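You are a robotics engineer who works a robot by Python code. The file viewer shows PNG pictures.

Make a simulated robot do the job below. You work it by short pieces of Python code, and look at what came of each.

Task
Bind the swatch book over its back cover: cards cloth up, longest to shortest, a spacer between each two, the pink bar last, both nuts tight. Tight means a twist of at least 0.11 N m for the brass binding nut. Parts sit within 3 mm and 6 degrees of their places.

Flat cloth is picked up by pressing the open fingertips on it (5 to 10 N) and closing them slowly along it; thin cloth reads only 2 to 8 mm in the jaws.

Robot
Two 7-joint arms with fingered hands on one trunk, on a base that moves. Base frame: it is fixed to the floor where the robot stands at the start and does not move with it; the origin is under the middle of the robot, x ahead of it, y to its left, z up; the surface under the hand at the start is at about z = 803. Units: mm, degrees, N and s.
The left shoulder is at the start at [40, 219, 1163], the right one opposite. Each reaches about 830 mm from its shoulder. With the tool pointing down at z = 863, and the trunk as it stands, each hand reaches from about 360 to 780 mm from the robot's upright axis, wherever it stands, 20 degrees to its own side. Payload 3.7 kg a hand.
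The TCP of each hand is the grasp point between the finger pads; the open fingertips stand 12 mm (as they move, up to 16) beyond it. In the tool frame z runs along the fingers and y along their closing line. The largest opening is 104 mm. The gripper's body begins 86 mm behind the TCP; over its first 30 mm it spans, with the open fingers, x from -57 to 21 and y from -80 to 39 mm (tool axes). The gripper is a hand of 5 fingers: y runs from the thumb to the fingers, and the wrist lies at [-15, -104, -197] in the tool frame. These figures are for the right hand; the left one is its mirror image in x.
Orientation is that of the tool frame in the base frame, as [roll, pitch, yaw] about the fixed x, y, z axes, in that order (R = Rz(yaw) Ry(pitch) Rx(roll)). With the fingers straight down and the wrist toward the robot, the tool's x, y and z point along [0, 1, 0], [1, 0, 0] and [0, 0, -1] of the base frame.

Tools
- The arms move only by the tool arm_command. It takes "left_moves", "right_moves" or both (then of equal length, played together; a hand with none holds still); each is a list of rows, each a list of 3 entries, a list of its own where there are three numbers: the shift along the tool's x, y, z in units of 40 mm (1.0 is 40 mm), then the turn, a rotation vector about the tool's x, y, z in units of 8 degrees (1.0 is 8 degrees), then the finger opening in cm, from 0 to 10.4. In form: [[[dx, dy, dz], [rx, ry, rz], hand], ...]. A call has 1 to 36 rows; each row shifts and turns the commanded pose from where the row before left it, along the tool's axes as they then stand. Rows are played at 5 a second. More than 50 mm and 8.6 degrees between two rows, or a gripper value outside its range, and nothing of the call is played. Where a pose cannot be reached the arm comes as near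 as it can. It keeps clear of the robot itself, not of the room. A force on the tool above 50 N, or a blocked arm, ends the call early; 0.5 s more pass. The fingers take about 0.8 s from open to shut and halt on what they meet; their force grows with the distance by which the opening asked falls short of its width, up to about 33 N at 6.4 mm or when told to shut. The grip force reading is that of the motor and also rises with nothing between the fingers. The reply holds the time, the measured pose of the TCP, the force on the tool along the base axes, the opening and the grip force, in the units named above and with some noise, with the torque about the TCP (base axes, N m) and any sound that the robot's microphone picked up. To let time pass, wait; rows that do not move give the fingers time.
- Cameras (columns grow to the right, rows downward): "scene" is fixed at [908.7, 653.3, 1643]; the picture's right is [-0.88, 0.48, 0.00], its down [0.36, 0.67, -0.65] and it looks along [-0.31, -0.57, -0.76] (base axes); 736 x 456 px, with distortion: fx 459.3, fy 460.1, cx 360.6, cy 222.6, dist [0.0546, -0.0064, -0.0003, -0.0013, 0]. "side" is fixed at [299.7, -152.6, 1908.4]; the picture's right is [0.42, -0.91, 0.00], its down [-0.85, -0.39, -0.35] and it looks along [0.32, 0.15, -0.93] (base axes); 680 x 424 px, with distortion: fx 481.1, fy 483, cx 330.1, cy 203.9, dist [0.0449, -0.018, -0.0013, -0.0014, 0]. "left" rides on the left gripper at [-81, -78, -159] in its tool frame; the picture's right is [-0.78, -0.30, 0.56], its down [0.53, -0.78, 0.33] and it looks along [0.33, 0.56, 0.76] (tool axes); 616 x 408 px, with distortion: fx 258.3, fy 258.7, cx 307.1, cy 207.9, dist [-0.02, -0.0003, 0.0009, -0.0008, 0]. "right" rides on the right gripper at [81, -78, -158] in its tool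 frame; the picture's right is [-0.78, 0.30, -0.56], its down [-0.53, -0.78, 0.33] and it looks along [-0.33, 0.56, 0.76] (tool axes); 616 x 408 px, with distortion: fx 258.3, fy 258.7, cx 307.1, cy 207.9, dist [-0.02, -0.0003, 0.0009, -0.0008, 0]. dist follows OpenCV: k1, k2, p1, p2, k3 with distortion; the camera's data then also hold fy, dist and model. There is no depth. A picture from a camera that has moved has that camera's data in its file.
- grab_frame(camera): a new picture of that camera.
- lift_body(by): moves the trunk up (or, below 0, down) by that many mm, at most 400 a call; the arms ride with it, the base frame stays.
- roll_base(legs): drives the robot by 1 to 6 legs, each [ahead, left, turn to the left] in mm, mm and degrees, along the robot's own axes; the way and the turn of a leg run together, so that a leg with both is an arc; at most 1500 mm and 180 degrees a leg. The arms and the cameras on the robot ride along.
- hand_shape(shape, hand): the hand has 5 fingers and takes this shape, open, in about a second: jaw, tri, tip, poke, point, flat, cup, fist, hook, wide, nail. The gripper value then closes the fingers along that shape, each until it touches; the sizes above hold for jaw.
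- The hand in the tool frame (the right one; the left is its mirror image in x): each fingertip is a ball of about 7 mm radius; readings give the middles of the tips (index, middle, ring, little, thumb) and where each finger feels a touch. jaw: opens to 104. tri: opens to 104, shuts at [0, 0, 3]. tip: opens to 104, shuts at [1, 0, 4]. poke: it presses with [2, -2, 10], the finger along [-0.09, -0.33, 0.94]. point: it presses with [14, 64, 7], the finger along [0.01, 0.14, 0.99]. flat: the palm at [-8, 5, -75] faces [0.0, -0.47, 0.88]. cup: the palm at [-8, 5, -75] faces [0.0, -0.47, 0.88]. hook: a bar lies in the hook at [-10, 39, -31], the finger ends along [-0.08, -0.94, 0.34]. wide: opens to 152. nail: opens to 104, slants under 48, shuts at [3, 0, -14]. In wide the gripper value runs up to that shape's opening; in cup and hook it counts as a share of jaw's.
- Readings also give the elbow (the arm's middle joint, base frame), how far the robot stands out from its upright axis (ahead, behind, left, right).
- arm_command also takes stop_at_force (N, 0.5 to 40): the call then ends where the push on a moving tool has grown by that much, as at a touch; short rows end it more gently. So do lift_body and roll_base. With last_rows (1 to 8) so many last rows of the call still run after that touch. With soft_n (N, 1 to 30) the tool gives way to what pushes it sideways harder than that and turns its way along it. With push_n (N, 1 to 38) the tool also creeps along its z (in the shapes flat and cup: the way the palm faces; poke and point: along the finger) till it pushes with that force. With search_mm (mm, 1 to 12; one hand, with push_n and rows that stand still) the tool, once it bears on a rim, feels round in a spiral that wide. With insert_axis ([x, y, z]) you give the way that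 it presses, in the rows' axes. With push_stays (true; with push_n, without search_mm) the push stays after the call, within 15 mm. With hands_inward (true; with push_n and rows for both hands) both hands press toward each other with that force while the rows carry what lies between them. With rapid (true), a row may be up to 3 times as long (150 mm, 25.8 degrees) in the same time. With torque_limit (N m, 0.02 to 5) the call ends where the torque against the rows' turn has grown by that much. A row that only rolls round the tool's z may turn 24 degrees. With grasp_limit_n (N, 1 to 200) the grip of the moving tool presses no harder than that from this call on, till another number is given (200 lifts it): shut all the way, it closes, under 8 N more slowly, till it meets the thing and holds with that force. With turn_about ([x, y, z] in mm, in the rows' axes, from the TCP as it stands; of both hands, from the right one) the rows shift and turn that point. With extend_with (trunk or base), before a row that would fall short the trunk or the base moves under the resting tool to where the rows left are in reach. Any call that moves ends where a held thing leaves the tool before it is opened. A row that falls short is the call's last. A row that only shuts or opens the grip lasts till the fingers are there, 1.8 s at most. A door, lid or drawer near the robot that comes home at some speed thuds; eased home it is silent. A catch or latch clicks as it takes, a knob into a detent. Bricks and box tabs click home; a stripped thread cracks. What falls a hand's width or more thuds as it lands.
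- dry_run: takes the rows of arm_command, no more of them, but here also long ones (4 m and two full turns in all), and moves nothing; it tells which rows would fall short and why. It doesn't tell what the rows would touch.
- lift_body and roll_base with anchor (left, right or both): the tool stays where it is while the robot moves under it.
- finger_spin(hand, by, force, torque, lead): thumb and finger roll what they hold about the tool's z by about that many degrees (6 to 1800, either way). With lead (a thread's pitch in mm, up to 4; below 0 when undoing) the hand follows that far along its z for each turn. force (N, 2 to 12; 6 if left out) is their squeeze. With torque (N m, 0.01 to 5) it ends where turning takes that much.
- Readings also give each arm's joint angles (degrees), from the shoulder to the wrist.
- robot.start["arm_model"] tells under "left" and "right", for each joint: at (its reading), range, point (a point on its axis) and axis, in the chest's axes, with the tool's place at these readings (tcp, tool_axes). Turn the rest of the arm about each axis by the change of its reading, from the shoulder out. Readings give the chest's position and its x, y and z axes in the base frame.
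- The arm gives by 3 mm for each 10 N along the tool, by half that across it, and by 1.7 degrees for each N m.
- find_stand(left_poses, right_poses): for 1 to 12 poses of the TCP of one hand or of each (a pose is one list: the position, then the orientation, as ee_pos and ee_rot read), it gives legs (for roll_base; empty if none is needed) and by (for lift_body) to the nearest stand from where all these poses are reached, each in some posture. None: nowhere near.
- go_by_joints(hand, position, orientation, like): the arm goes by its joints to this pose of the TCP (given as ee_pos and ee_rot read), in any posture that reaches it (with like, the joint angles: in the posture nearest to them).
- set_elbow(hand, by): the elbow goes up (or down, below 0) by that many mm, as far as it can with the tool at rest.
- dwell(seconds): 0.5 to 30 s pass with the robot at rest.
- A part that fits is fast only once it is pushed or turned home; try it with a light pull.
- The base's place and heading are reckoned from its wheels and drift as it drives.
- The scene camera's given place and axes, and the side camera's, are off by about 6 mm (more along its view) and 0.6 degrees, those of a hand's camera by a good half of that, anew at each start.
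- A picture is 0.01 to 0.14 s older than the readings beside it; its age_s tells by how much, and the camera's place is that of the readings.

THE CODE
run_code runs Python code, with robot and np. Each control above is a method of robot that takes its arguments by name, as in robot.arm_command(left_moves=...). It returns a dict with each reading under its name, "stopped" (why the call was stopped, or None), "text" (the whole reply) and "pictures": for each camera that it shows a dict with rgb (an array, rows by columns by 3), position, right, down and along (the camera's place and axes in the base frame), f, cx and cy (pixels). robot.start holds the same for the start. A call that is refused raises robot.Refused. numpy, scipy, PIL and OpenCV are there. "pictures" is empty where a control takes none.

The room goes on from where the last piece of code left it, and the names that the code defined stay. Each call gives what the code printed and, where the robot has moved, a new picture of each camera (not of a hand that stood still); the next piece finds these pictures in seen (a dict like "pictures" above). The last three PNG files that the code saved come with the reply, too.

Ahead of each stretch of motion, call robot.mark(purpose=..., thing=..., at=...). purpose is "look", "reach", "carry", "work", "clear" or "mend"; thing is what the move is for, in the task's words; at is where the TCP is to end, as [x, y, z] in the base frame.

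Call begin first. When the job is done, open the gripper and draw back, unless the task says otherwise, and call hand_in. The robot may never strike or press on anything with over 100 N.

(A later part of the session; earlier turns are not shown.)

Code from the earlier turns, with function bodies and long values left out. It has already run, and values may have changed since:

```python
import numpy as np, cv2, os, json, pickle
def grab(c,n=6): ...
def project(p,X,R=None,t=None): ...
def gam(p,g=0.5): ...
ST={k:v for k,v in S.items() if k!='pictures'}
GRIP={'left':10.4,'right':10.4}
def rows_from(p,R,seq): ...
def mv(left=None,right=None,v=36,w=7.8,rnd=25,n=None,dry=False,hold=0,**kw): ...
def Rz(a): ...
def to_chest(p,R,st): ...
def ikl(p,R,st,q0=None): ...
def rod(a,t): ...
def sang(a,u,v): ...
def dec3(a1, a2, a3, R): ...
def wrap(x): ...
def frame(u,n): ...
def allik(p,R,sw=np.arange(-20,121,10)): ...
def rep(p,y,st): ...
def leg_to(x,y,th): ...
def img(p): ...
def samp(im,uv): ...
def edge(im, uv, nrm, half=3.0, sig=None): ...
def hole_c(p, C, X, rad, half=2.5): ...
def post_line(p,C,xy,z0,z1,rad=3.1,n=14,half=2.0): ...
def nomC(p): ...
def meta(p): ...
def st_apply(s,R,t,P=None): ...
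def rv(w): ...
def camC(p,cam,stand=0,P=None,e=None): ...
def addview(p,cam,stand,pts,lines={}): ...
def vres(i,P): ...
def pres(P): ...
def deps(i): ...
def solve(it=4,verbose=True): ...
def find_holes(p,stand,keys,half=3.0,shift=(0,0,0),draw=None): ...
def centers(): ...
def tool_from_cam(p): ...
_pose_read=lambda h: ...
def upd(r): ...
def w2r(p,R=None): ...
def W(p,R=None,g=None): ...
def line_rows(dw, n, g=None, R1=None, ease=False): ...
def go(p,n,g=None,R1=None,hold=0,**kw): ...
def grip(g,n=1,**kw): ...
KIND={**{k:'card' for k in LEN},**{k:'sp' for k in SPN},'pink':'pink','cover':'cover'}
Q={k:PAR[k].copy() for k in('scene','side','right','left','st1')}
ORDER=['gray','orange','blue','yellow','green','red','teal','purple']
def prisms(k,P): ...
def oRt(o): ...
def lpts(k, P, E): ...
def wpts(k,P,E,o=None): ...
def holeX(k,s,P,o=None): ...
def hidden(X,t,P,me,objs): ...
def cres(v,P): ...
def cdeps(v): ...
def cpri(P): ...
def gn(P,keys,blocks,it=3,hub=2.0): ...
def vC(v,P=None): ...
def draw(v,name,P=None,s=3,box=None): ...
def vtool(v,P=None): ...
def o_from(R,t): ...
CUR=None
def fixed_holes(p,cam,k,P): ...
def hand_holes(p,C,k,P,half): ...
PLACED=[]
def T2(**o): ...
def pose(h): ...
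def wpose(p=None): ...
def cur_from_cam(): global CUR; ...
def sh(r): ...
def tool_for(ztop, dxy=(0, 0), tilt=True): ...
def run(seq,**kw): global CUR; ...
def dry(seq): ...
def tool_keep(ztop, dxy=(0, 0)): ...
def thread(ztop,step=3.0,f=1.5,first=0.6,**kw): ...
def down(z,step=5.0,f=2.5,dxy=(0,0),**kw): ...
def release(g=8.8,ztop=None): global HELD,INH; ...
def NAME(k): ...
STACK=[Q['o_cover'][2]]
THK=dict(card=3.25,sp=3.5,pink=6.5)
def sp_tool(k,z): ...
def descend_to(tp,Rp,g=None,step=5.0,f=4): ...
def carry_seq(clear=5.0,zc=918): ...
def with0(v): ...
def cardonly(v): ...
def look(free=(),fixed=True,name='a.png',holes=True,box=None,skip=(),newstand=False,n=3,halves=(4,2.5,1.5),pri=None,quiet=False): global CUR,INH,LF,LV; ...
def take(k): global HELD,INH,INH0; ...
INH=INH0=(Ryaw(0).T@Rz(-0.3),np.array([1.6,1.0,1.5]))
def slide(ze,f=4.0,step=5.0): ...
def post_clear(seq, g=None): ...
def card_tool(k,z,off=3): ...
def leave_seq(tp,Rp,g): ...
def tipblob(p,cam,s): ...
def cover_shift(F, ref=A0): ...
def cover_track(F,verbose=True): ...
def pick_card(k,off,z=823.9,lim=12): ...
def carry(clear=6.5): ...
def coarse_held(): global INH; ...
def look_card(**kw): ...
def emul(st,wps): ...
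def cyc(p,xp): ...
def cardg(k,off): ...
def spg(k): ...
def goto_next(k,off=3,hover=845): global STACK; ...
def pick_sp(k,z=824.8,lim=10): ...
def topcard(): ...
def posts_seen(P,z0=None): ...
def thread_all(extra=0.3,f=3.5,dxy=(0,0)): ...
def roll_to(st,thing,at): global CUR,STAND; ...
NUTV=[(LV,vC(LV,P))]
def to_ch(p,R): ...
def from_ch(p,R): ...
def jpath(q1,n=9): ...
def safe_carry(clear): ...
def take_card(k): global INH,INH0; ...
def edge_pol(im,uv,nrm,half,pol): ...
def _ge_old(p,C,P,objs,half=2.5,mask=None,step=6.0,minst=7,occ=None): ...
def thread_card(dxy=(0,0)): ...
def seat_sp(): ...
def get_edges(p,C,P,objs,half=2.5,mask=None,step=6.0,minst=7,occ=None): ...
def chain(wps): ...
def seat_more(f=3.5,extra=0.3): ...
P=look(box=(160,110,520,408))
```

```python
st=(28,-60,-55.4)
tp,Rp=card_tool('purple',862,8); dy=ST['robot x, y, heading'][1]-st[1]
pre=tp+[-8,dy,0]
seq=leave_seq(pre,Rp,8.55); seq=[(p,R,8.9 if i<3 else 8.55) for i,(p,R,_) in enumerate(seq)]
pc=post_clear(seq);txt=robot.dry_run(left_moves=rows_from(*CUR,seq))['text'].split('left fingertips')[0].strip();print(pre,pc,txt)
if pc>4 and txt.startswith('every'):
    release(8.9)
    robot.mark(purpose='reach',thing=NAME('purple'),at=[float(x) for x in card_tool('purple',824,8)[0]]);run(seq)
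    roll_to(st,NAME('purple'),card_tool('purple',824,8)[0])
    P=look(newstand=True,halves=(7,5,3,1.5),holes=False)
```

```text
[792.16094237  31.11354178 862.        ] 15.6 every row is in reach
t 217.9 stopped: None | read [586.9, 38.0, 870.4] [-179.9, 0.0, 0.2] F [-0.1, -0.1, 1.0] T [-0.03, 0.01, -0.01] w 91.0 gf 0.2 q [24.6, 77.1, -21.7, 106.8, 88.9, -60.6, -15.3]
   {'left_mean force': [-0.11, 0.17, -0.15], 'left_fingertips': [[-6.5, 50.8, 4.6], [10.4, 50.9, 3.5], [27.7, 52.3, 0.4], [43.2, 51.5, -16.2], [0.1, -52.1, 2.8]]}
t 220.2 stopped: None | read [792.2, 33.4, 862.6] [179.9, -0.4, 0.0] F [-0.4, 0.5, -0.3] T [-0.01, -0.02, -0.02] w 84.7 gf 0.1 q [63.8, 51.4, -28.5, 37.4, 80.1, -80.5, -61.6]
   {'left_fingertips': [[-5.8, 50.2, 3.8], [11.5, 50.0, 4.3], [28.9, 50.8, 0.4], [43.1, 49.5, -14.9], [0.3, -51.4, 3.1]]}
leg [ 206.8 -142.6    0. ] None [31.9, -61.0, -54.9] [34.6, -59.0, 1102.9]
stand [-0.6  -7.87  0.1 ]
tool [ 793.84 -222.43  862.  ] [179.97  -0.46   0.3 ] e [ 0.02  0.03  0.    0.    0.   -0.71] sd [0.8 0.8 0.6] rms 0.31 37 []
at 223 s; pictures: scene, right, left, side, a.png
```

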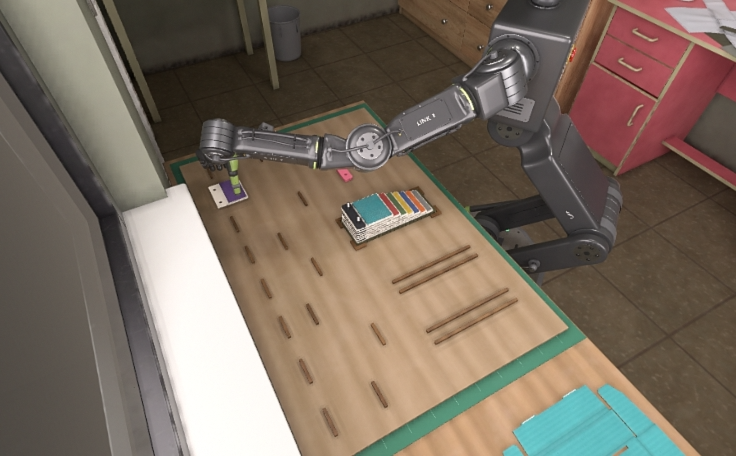

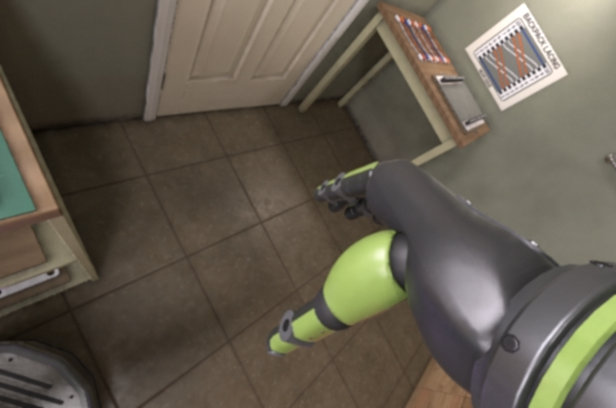

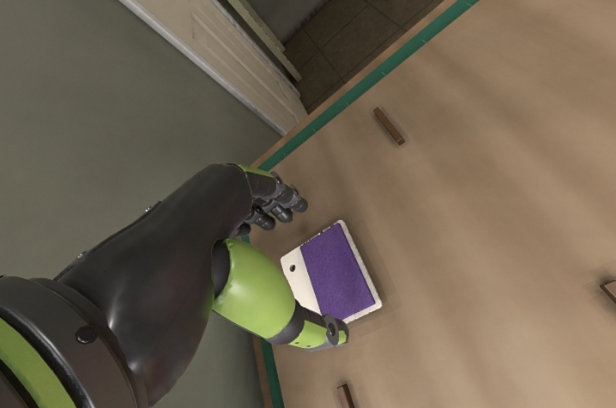

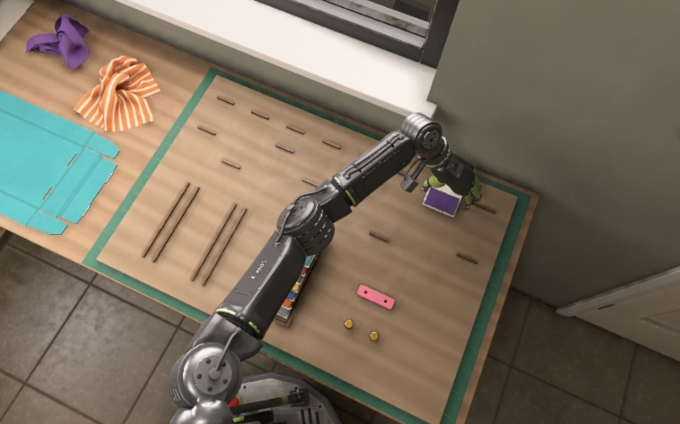

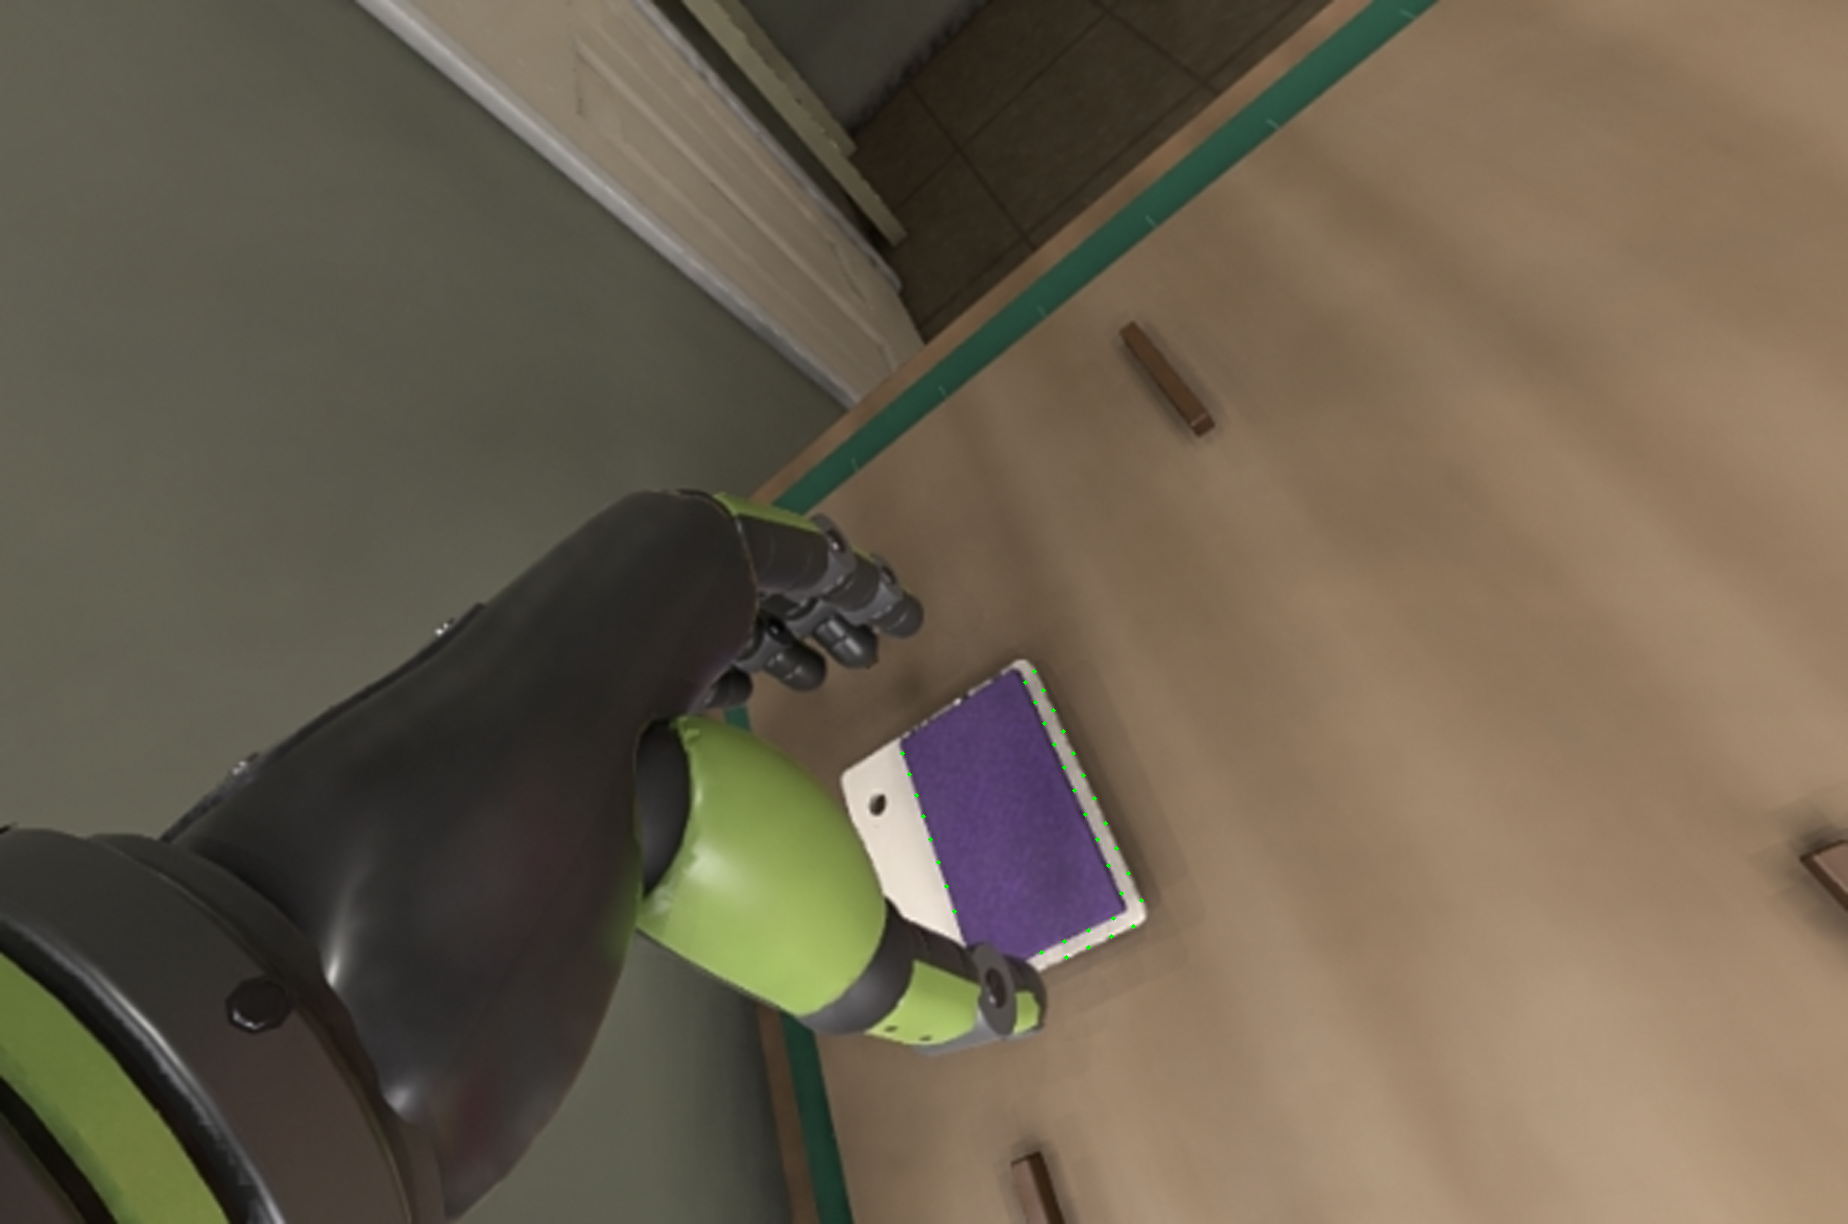

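```python
if pick_card('purple',8,z=824.3):
    take_card('purple')
    if safe_carry(8):
        coarse_held(); P=look(newstand=True,halves=(4,2.5,2,1.5),box=(160,110,520,408))
```

```text
t 224.9 stopped: None | read [800.8, -213.7, 825.9] [-179.8, 0.1, 0.1] F [-0.2, -0.4, -0.3] T [0.01, 0.01, 0.0] w 84.7 gf 0.0 q [64.5, 48.2, -28.4, 28.0, 79.4, -77.8, -68.4]
   {'left_fingertips': [[-5.8, 50.2, 3.8], [11.5, 50.0, 4.3], [28.0, 49.4, 0.1], [43.1, 49.5, -14.9], [0.3, -51.4, 3.1]]}
tool [ 800.2  -220.63  823.84] [-179.78    0.12    0.25] e [-0.05 -0.    0.02 -0.24 -0.64  0.12] sd [0.35 0.36 0.56] rms 0.36 31 []
t 225.9 stopped: None | read [800.8, -213.4, 826.0] [-179.8, 0.1, 0.1] F [0.0, -0.2, 0.5] T [-0.04, 0.01, 0.0] w 77.8 gf 11.8 q [64.5, 48.2, -28.4, 28.1, 79.4, -77.8, -68.3]
   {'left_mean force': [-0.06, 0.0, -0.43], 'left_fingertips': [[-6.4, 45.7, 5.1], [11.8, 45.4, 4.3], [28.2, 45.7, -0.3], [43.5, 42.7, -11.9], [-0.6, -44.3, 3.2]], 'left_touch': [[-7.2, 41.1, 3.9], [11.0, 41.1, 3.6], [28.0, 39.5, 1.7], None, [-0.5, -39.7, 2.7]]}
tool [ 800.45 -220.05  824.  ] [-179.78    0.11    0.25] e [-0.02 -0.02 -0.02 -0.02 -0.35  0.16] sd [0.47 0.56 0.59] rms 0.31 31 []
   scene ['purpleL'] [0.01 0.05]
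   purple [ 836.38 -220.01  823.49    1.18    0.17    0.03] +- [0.35 0.56 0.35 0.27 0.47 0.48] n 31 | to posts [ 245.53 -254.56    1.24]
in hand [35.92  0.12  0.43]
every row is in reach
t 230.2 stopped: None | read [555.5, 42.6, 902.6] [-179.9, -0.1, -1.2] F [0.4, -0.3, -0.5] T [-0.03, -0.02, -0.02] w 76.9 gf 12.1 q [53.1, 130.6, -78.4, 116.6, 144.1, -46.6, -74.4]
   {'left_fingertips': [[-5.3, 45.6, 4.3], [11.8, 45.4, 4.3], [28.1, 44.3, 1.1], [43.4, 42.0, -12.9], [-1.0, -45.4, 3.3]], 'left_touch': [[-5.7, 41.6, 4.7], [11.2, 39.5, 4.9], [28.9, 39.9, 4.0], None, [-0.8, -39.1, 2.4]]}
coarse [(3358.9, -0.5, 1.0, 0.0, 0.0), (3355.6, 0.0, 1.0, 0.0, 0.0)]
stand [ 0.48 -8.84  0.12]
tool [555.8   36.07 901.44] [-179.63    0.31   -1.06] e [ 0.39  0.35 -0.    0.    0.    0.87] sd [0.8  0.8  0.33] rms 0.53 201 ['pinkL']
   scene ['purpleR'] [-0.04 -0.71]
   purple [592.04  35.82 898.37   0.29   4.13   0.5 ] +- [0.23 0.35 0.61 0.28 0.67 0.56] n 31 | to posts [1.19 1.27 0.35]
   in hand [36.25 -0.4   2.87] [1.32 3.82 0.13]
at 230 s; pictures: scene, left, side, a.png
```

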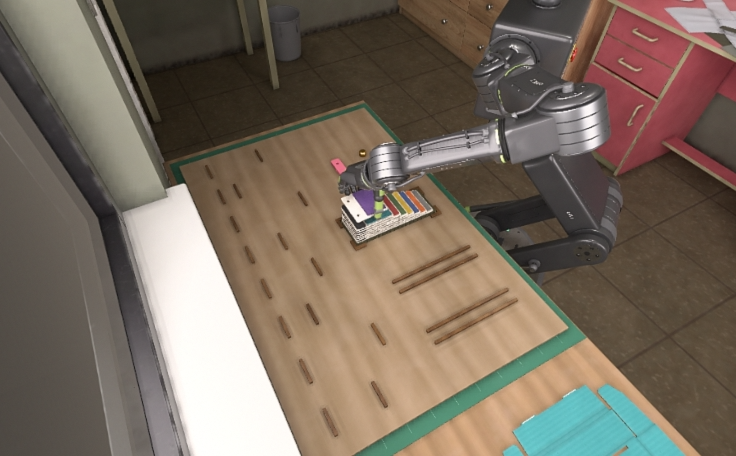

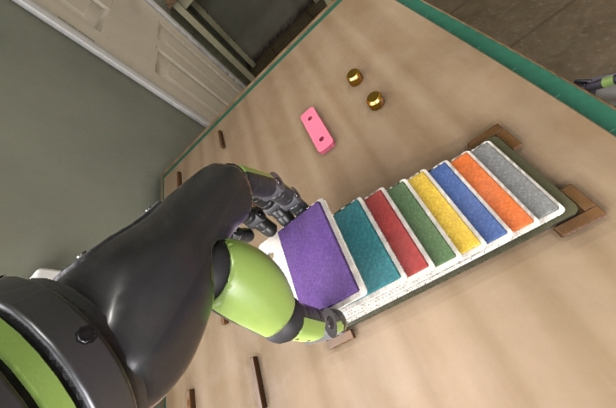

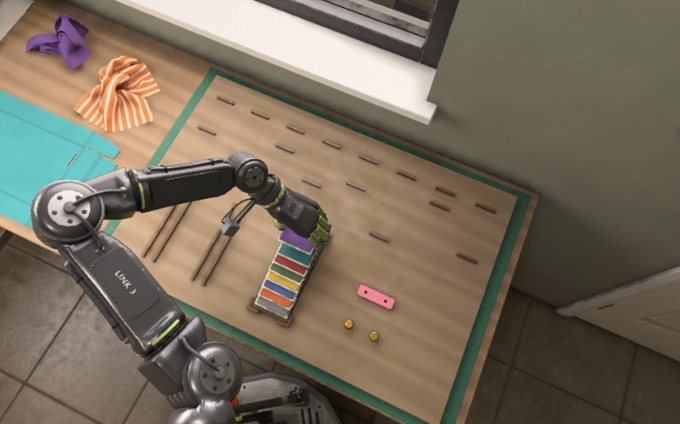

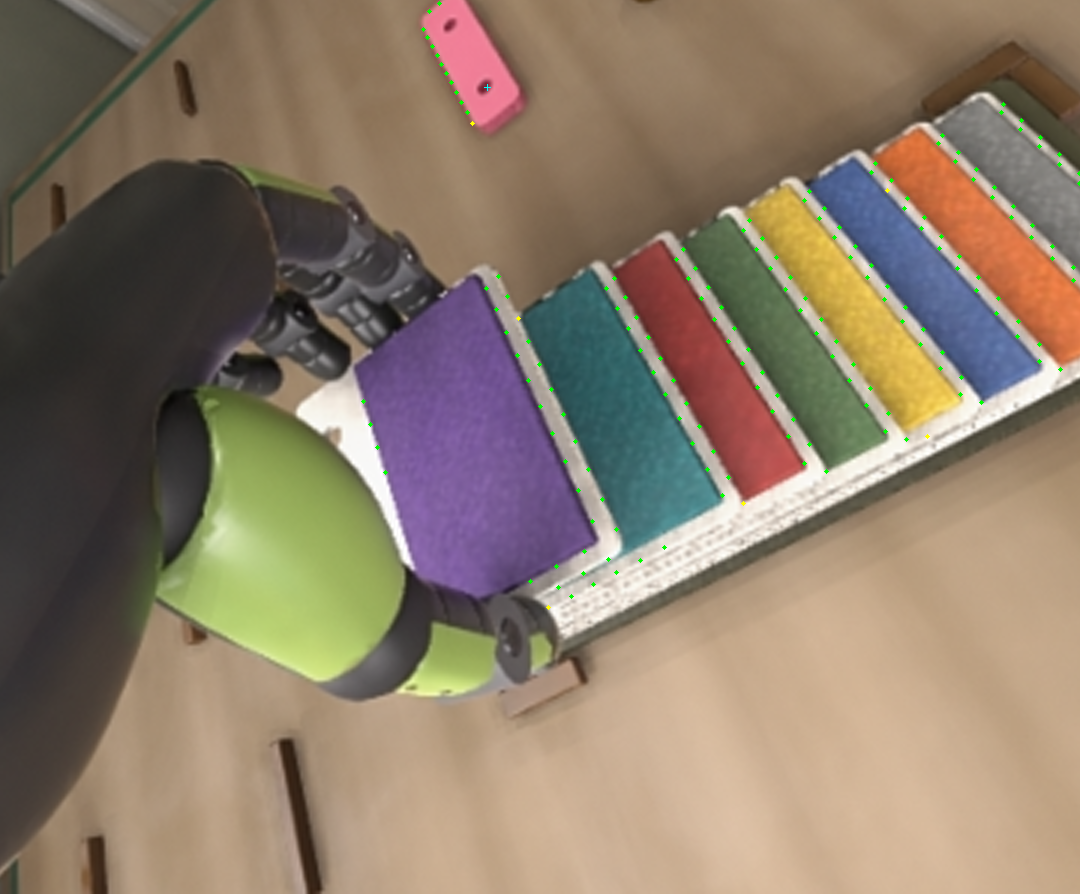

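```python
P=look_card(fixed=False,name=None)
p=grab('scene',6)
from PIL import Image,ImageDraw
box=(330,180,400,245);s=14
im=Image.fromarray(np.clip(p['rgb'],0,255).astype(np.uint8)).crop(box).resize(((box[2]-box[0])*s,(box[3]-box[1])*s),Image.BICUBIC);d=ImageDraw.Draw(im)
C=camC(meta(p),'scene',0,Q) if False else None
im.save('b.png')
```

```text
coarse [(3317.2, -0.5, 1.0, 0.0, 0.0), (3316.2, 0.0, 1.0, 0.0, 0.0)]
tool [555.56  34.11 902.3 ] [-179.34    0.07   -1.09] e [ 0.67  0.1  -0.03 -0.91 -2.71  1.75] sd [0.34 0.36 0.32] rms 0.6 197 ['pinkL']
   purple [591.78  33.58 899.64   0.03   3.7    0.41] +- [0.35 0.41 0.66 0.3  0.81 0.58] n 31 | to posts [ 0.93 -0.97  0.09]
   in hand [36.22 -0.13  2.61] [ 1.08  3.64 -0.26]
at 230 s; pictures: b.png
```

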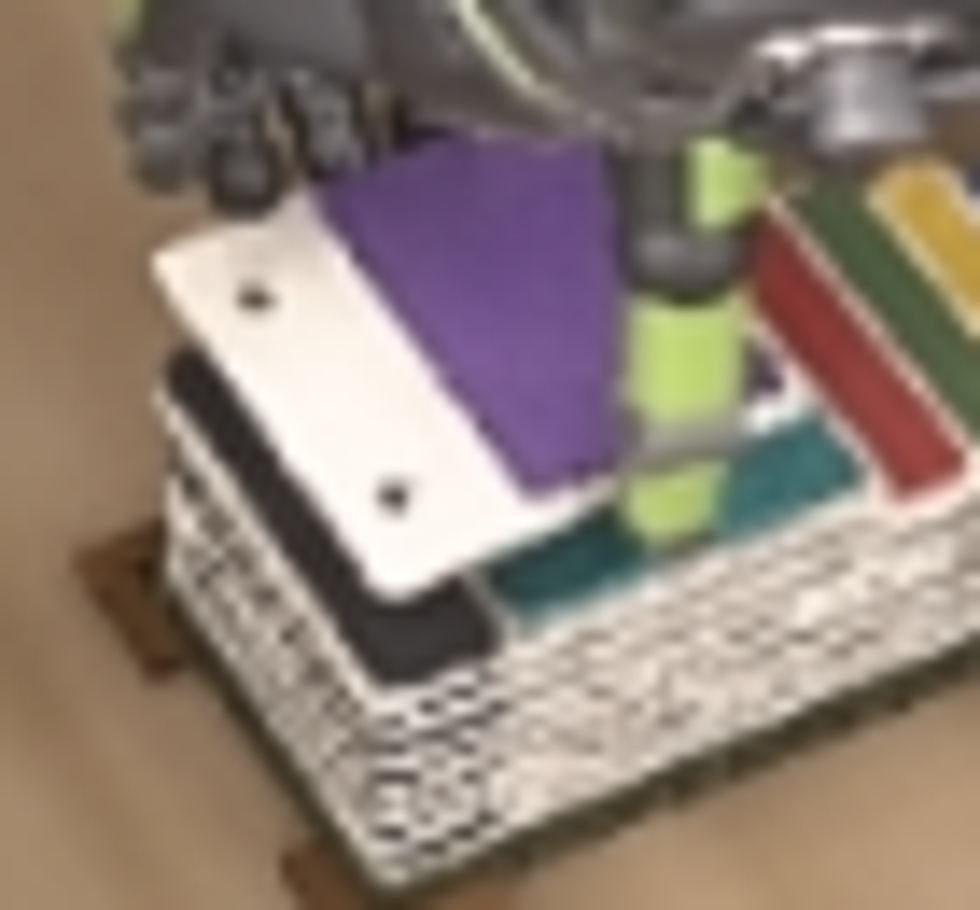

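```python
for k in ORDER: print(k,Q['o_'+k].round(2))
P=look(halves=(4,2.5,1.5),box=(160,60,616,408),n=6)
```

```text
gray [591.72  35.1  824.6    0.01  -0.    -0.  ]
orange [591.33  35.23 830.9   -0.23   0.     0.  ]
blue [591.23  35.   837.69  -0.23  -0.     0.  ]
yellow [590.98  35.03 844.94  -0.14  -0.     0.  ]
green [590.17  35.17 851.83  -0.61   0.     0.  ]
red [590.14  34.66 859.64  -0.39   0.     0.  ]
teal [591.03  34.8  866.77   0.01  -0.    -0.  ]
purple [591.78  33.58 899.64   0.03   3.7    0.41]
tool [555.58  34.21 902.19] [-179.56    0.09   -1.11] e [ 0.46  0.13 -0.06 -0.78 -1.96  1.39] sd [0.34 0.36 0.31] rms 0.59 197 ['pinkL']
   purple [591.79  33.66 899.5   -0.01   3.75   0.19] +- [0.35 0.41 0.66 0.3  0.81 0.58] n 31 | to posts [ 0.94 -0.89  0.05]
   in hand [36.22 -0.13  2.64] [ 1.07  3.67 -0.26]
at 230 s; pictures: a.png
```

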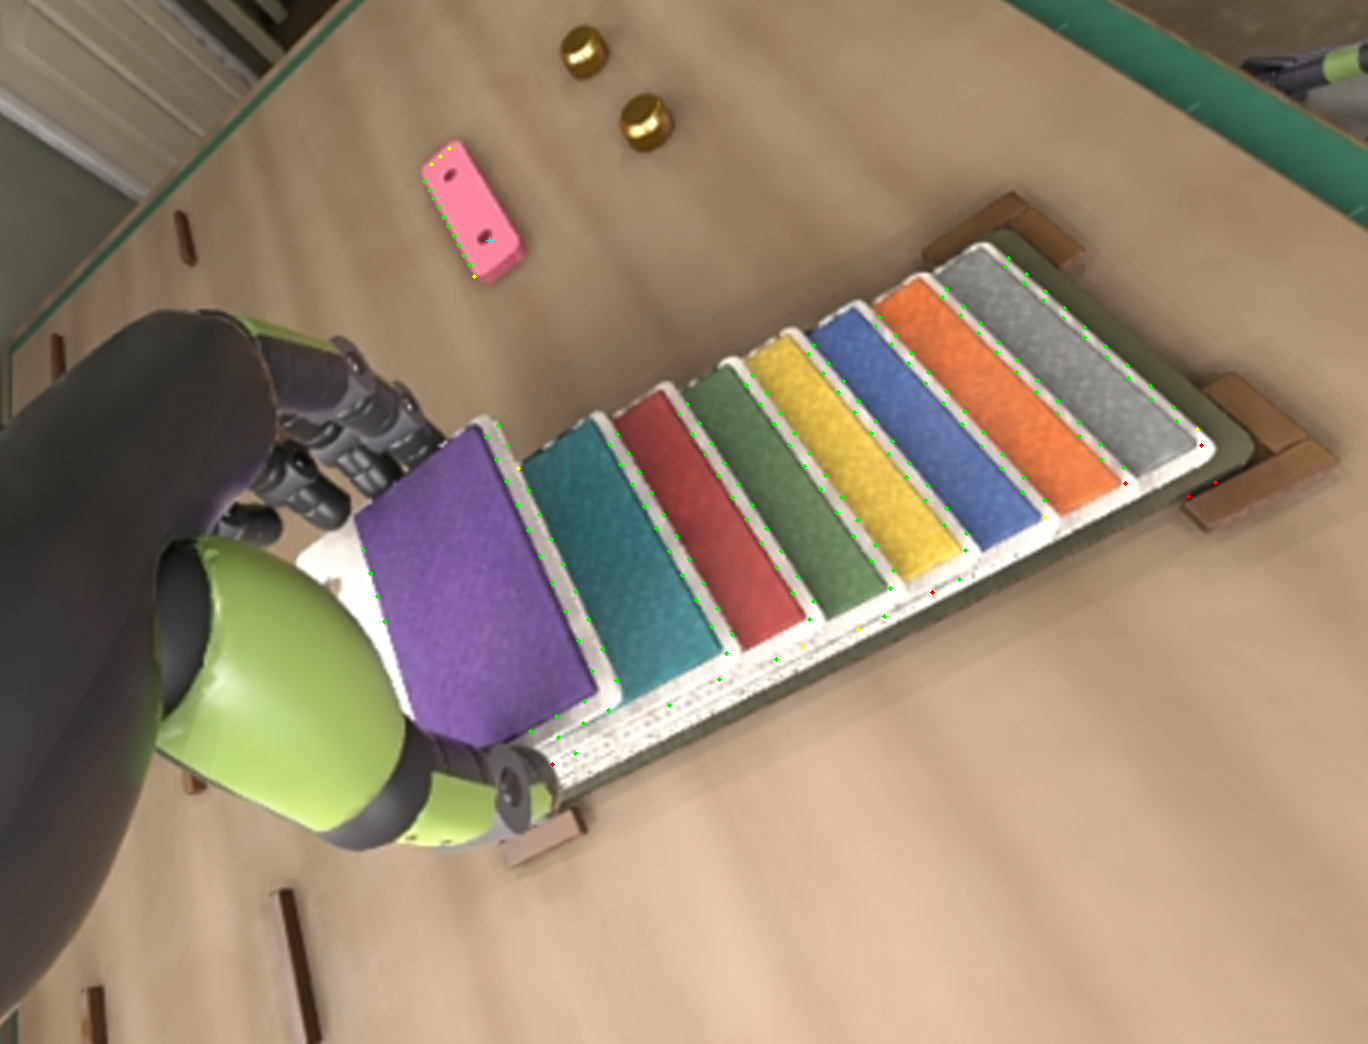

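```python
def outline(p,C,P,objs,box,s,name,extra=()):
    im=Image.fromarray(p['rgb']).crop(box).resize(((box[2]-box[0])*s,(box[3]-box[1])*s),Image.BICUBIC);d=ImageDraw.Draw(im)
    f=lambda X:[tuple(u) for u in (project(p,X,*C)-box[:2]+.5)*s]
    for k in objs:
        for pr in (prisms(k,P) if isinstance(prisms(k,P),list) else [prisms(k,P)]):
            x0,x1,y0,y1,z0,z1=pr[:6]
            X=wpts(k,P,np.array([[x0,y0,z1],[x1,y0,z1],[x1,y1,z1],[x0,y1,z1],[x0,y0,z1]],float));d.line(f(X),fill=(255,0,255),width=1)
    for X in extra:
        for u in f(np.atleast_2d(X)): d.ellipse([u[0]-3,u[1]-3,u[0]+3,u[1]+3],outline=(0,255,255))
    im.save(name)
print(prisms('gray',Q))
```

```text
[(np.float64(-198.29564422226332), np.float64(11.153039371602818), np.float64(39.92765794350382), np.float64(-3.1581624417158265), 0), (np.float64(-195.32838260075565), np.float64(-16.23792278478932), np.float64(36.79171835873899), 0, np.float64(3.1863176127460786))]
at 230 s; pictures: none, as the robot has not moved
```

```python
def outline(p,C,P,objs,box,s,name,extra=()):
    im=Image.fromarray(p['rgb']).crop(box).resize(((box[2]-box[0])*s,(box[3]-box[1])*s),Image.BICUBIC);d=ImageDraw.Draw(im)
    f=lambda X:[tuple(u) for u in (project(p,X,*C)-box[:2]+.5)*s]
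    for k in objs:
        R,t=oRt(P['o_'+k])
        for x0,x1,y,z0,z1 in prisms(k,P)[-1:]:
            if k in PLACED and k!=PLACED[-1] and KIND[k]=='card': x1=x0+14
            X=np.array([[x0,-y,z1],[x1,-y,z1],[x1,y,z1],[x0,y,z1],[x0,-y,z1]],float)@R.T+t;d.line(f(X),fill=(255,0,255),width=1)
    for X in extra:
        for u in f(np.atleast_2d(X)): d.ellipse([u[0]-3,u[1]-3,u[0]+3,u[1]+3],outline=(0,255,255))
    im.save(name)
outline(LV['full'],vC(LV,P),P,ORDER+['pink'],(240,60,600,360),4,'a.png')
ps=grab('scene',4);outline(ps,camC(ps,'scene',0,Q),Q,ORDER+['pink'],(320,150,450,260),10,'b.png',extra=[holeX('purple',s,Q) for s in 'LR'])
```

```text
at 230 s; pictures: a.png, b.png
```

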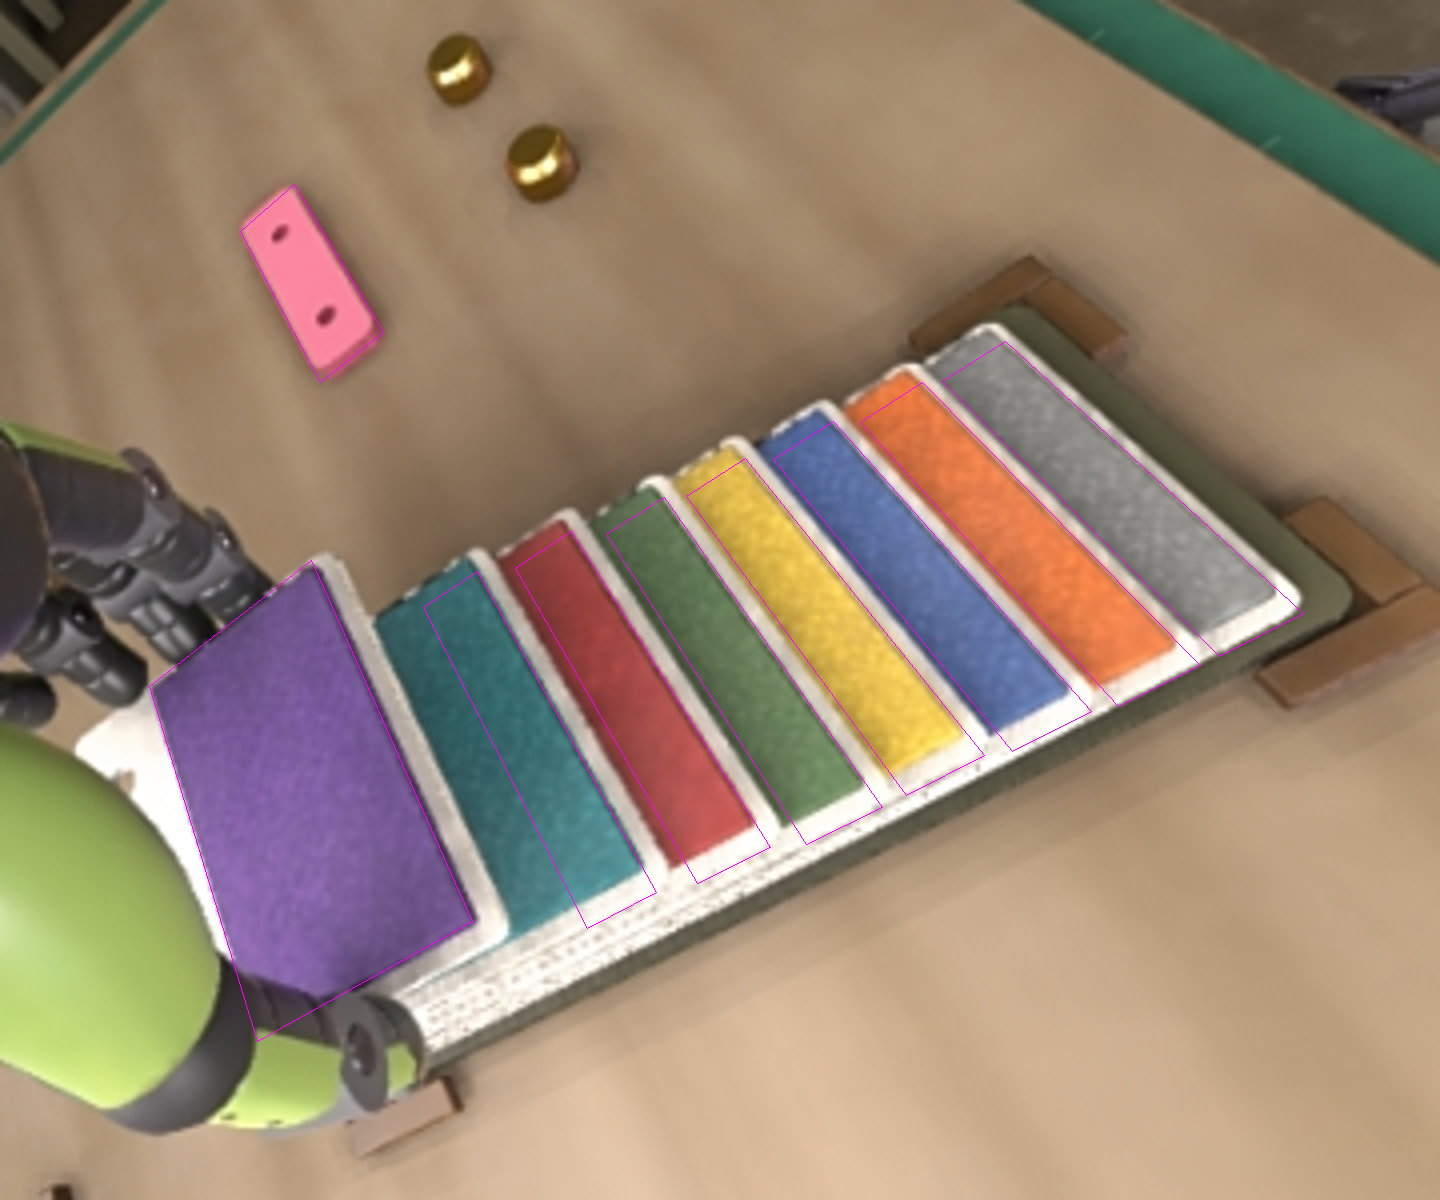

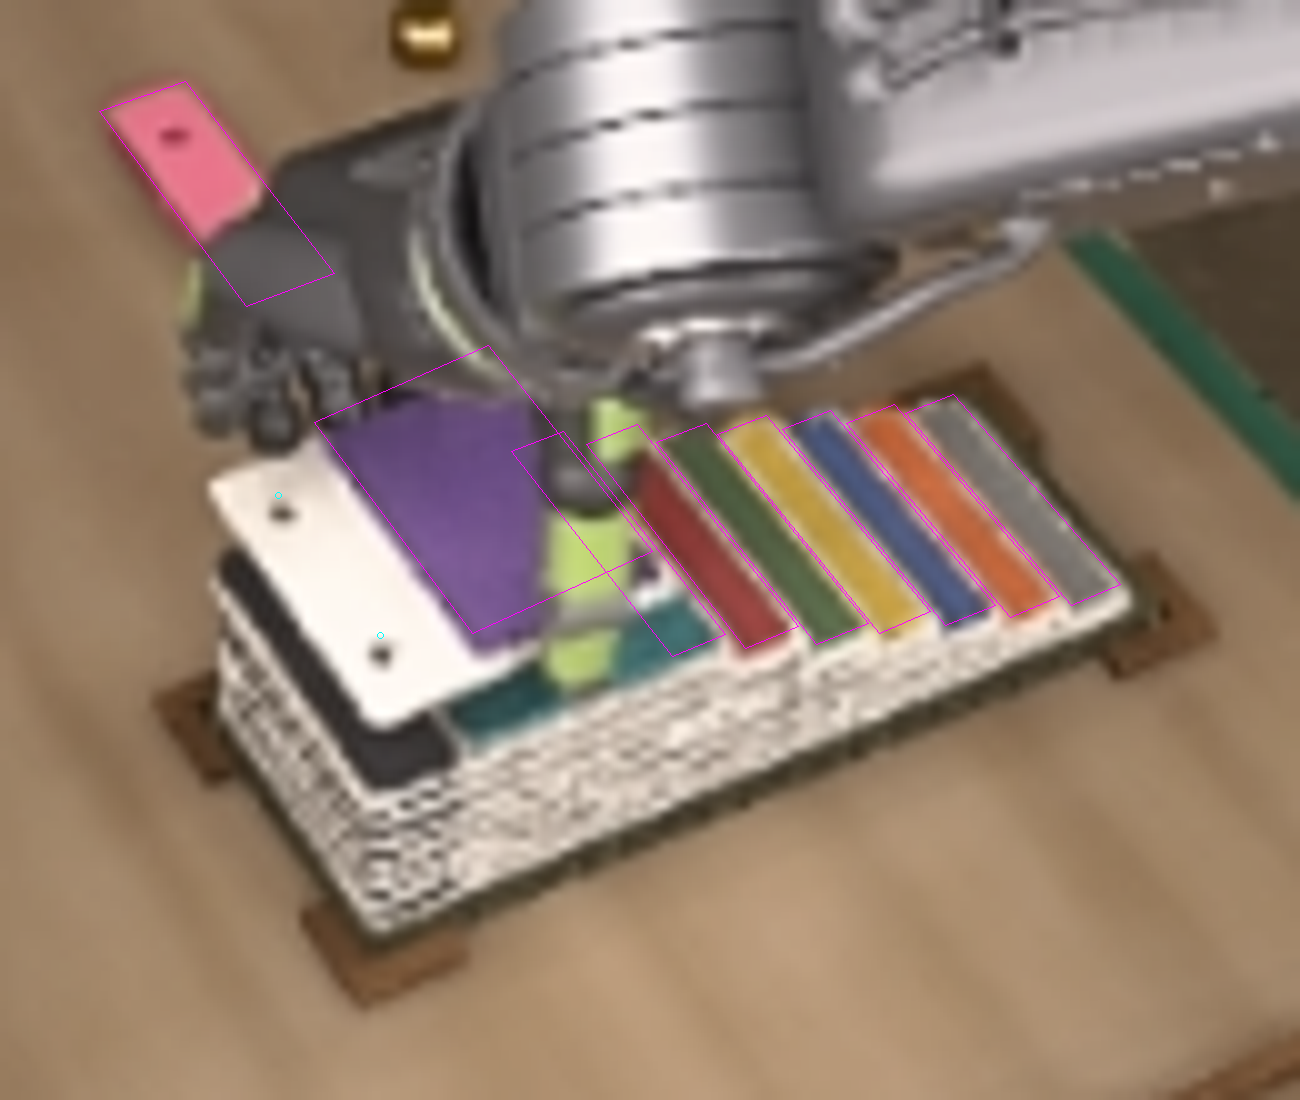

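```python
print(Q['st3'],Q['st4'])
Q['st4'][1]+=3.5; Q['st4'][0]=0.0
P=look(newstand=True,halves=(4,2.5,2,1.5),box=(160,60,616,408),n=6)
P=look(halves=(2.5,2,1.5),name=None,n=6)
outline(LV['full'],vC(LV,P),P,ORDER+['pink'],(240,60,600,360),4,'a.png')
outline(ps,camC(ps,'scene',0,Q),Q,ORDER+['pink'],(320,150,450,260),10,'b.png',extra=[holeX('purple',s,Q) for s in 'LR'])
```

```text
[ 1.32015114 -3.39298027  0.00119541] [ 0.47528032 -8.84040937  0.12171028]
stand [-0.06 -4.67 -0.08]
tool [555.74  39.14 901.93] [179.99   0.19  -1.26] e [0.   0.24 0.   0.   0.   0.69] sd [0.8  0.8  0.25] rms 0.45 210 ['pinkL']
   scene ['purpleL', 'purpleR'] [ 0.4  -0.08  0.19 -0.08]
   purple [592.78  37.96 898.21  -0.19   2.73  -0.37] +- [0.22 0.28 0.36 0.22 0.65 0.45] n 31 | to posts [ 1.93  3.41 -0.14]
   in hand [37.07  0.37  3.6 ] [ 1.06  2.54 -0.36]
tool [555.74  39.14 901.94] [179.99   0.19  -1.25] e [ 0.    0.24  0.   -0.01 -0.    0.69] sd [0.29 0.23 0.24] rms 0.45 210 ['pinkL']
   scene ['purpleL', 'purpleR'] [ 0.39 -0.08  0.18 -0.08]
   purple [592.8   37.94 898.22  -0.2    2.68  -0.38] +- [0.21 0.28 0.36 0.22 0.65 0.45] n 31 | to posts [ 1.95  3.39 -0.14]
   in hand [37.09  0.39  3.6 ] [ 1.05  2.49 -0.37]
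at 230 s; pictures: a.png, b.png
```

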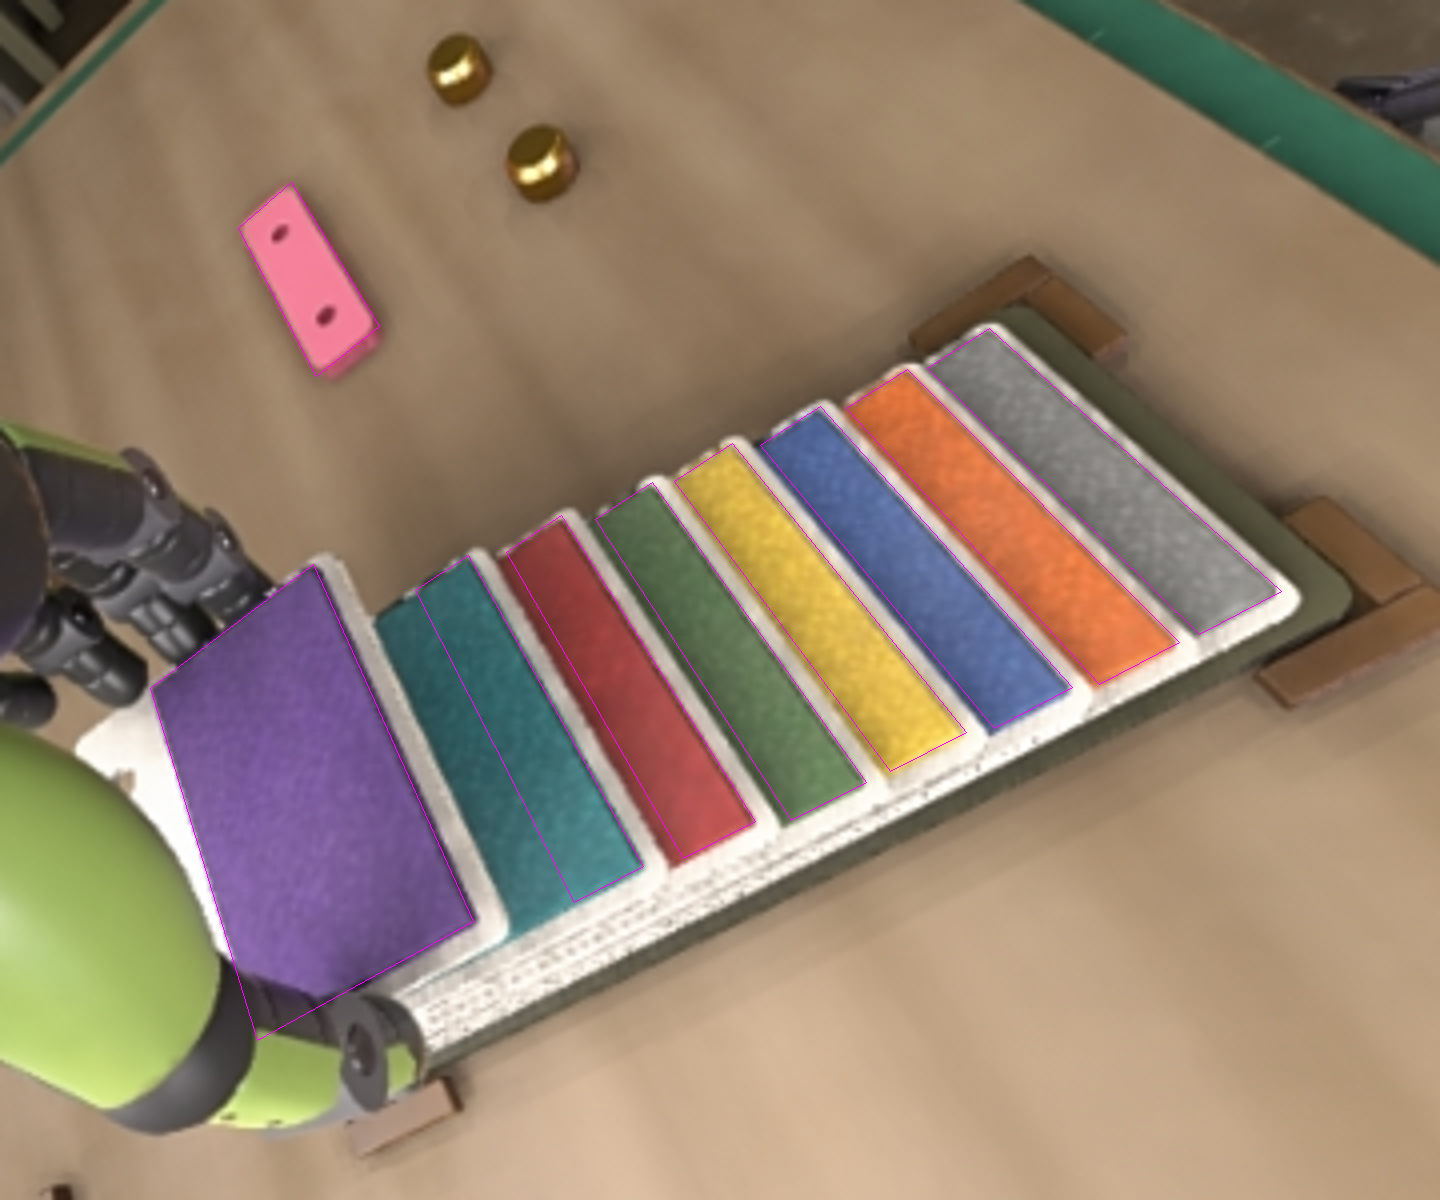

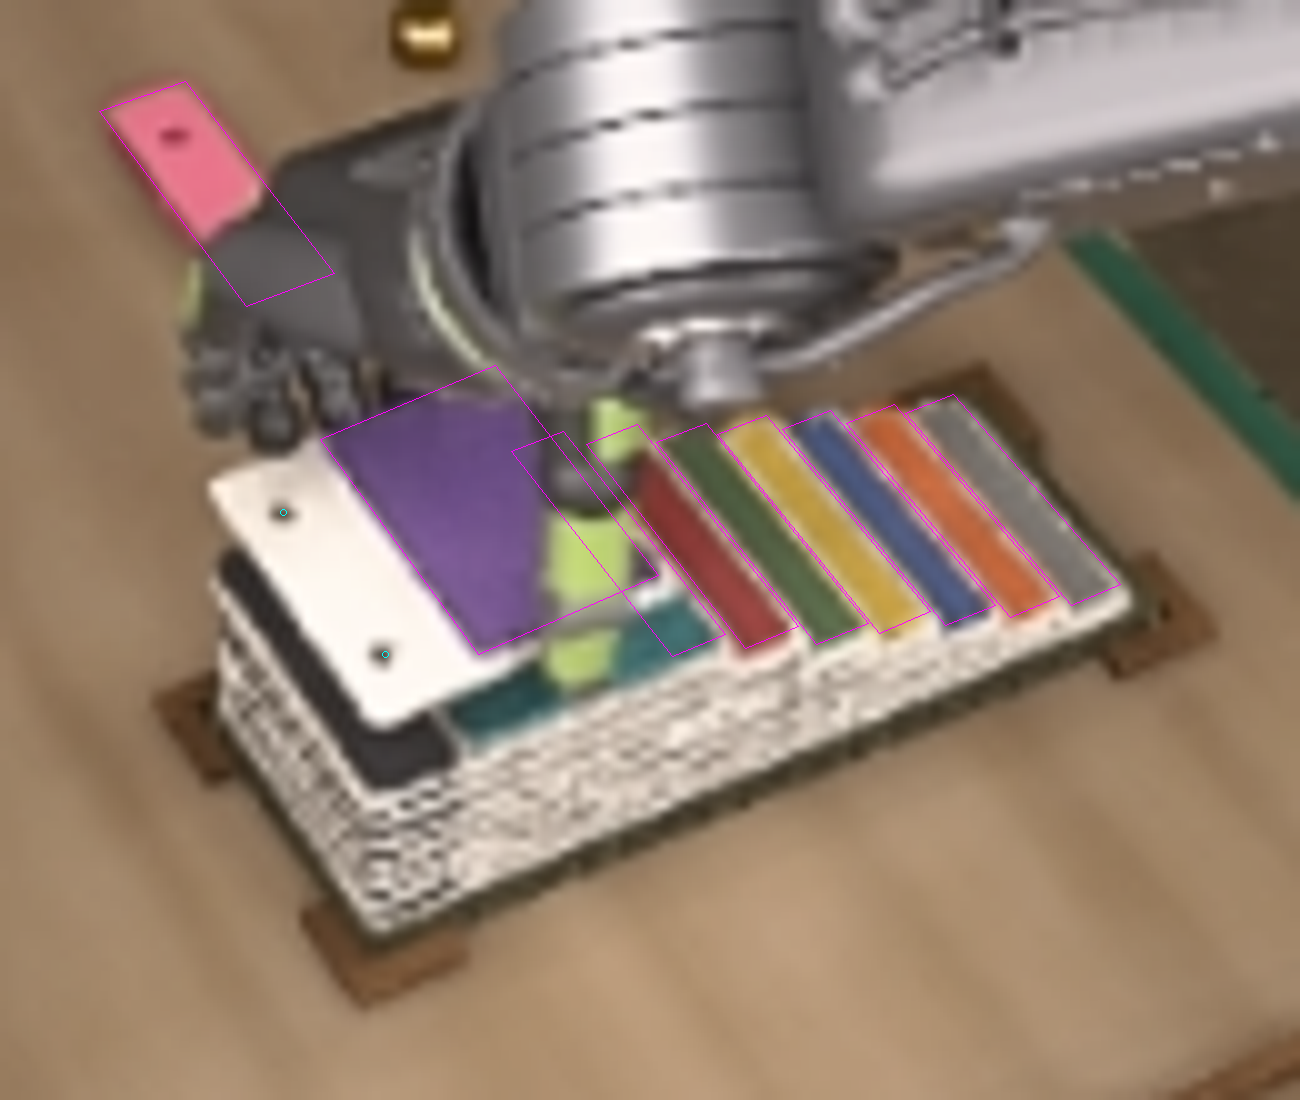

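```python
INH[1][0]=36.6
g=GRIP['left']
r=run([(*tool_keep(897.5),g),(*tool_keep(896.3),g)],stop_at_force=2.5)
P=look_card(box=(160,110,520,408),name=None); P=look_card(fixed=False,box=(160,110,520,408))
```

```text
t 230.9 stopped: None | read [553.9, 39.3, 899.7] [-179.9, -0.1, -1.2] F [0.5, -0.4, -0.1] T [0.01, -0.03, 0.01] w 76.9 gf 11.6 q [52.8, 130.1, -78.4, 117.0, 143.7, -45.7, -73.9]
   {'left_fingertips': [[-5.3, 45.6, 4.3], [11.8, 45.4, 4.3], [27.9, 45.0, 1.1], [43.4, 42.0, -12.9], [-1.0, -45.4, 3.3]], 'left_touch': [[-5.8, 40.1, 3.8], [10.0, 40.1, 3.6], [28.1, 40.0, 4.0], None, [-0.8, -39.1, 2.9]]}
coarse [(3630.0, -0.5, 1.0, 0.0, 0.0), (3623.1, 0.0, 1.0, 0.0, 0.0)]
tool [554.85  35.23 899.78] [-179.95    0.16   -1.22] e [-0.03  0.17 -0.01  0.39  0.76  0.28] sd [0.28 0.23 0.23] rms 0.44 213 ['pinkL']
   scene ['purpleL', 'purpleR'] [ 0.11 -0.14  0.19 -0.07]
   purple [591.78  34.14 896.3   -0.22   2.6   -0.25] +- [0.2  0.25 0.36 0.21 0.63 0.45] n 31 | to posts [ 0.93 -0.41 -0.16]
   in hand [36.95  0.3   3.37] [ 1.    2.44 -0.31]
coarse [(3639.2, -0.5, 1.0, 0.0, 0.0), (3630.8, -1.5, 0.5, 0.0, 0.0)]
tool [554.74  35.25 900.21] [-179.93    0.04   -1.22] e [-0.02  0.05 -0.01 -0.06  0.74  0.57] sd [0.28 0.23 0.24] rms 0.39 213 ['pinkL']
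   purple [590.94  34.63 897.82  -0.21   3.38  -0.16] +- [0.35 0.4  0.61 0.29 0.81 0.58] n 31 | to posts [ 0.09  0.08 -0.16]
   in hand [36.2  -0.14  2.37] [ 1.    3.34 -0.23]
at 231 s; pictures: scene, left, side, a.png
```

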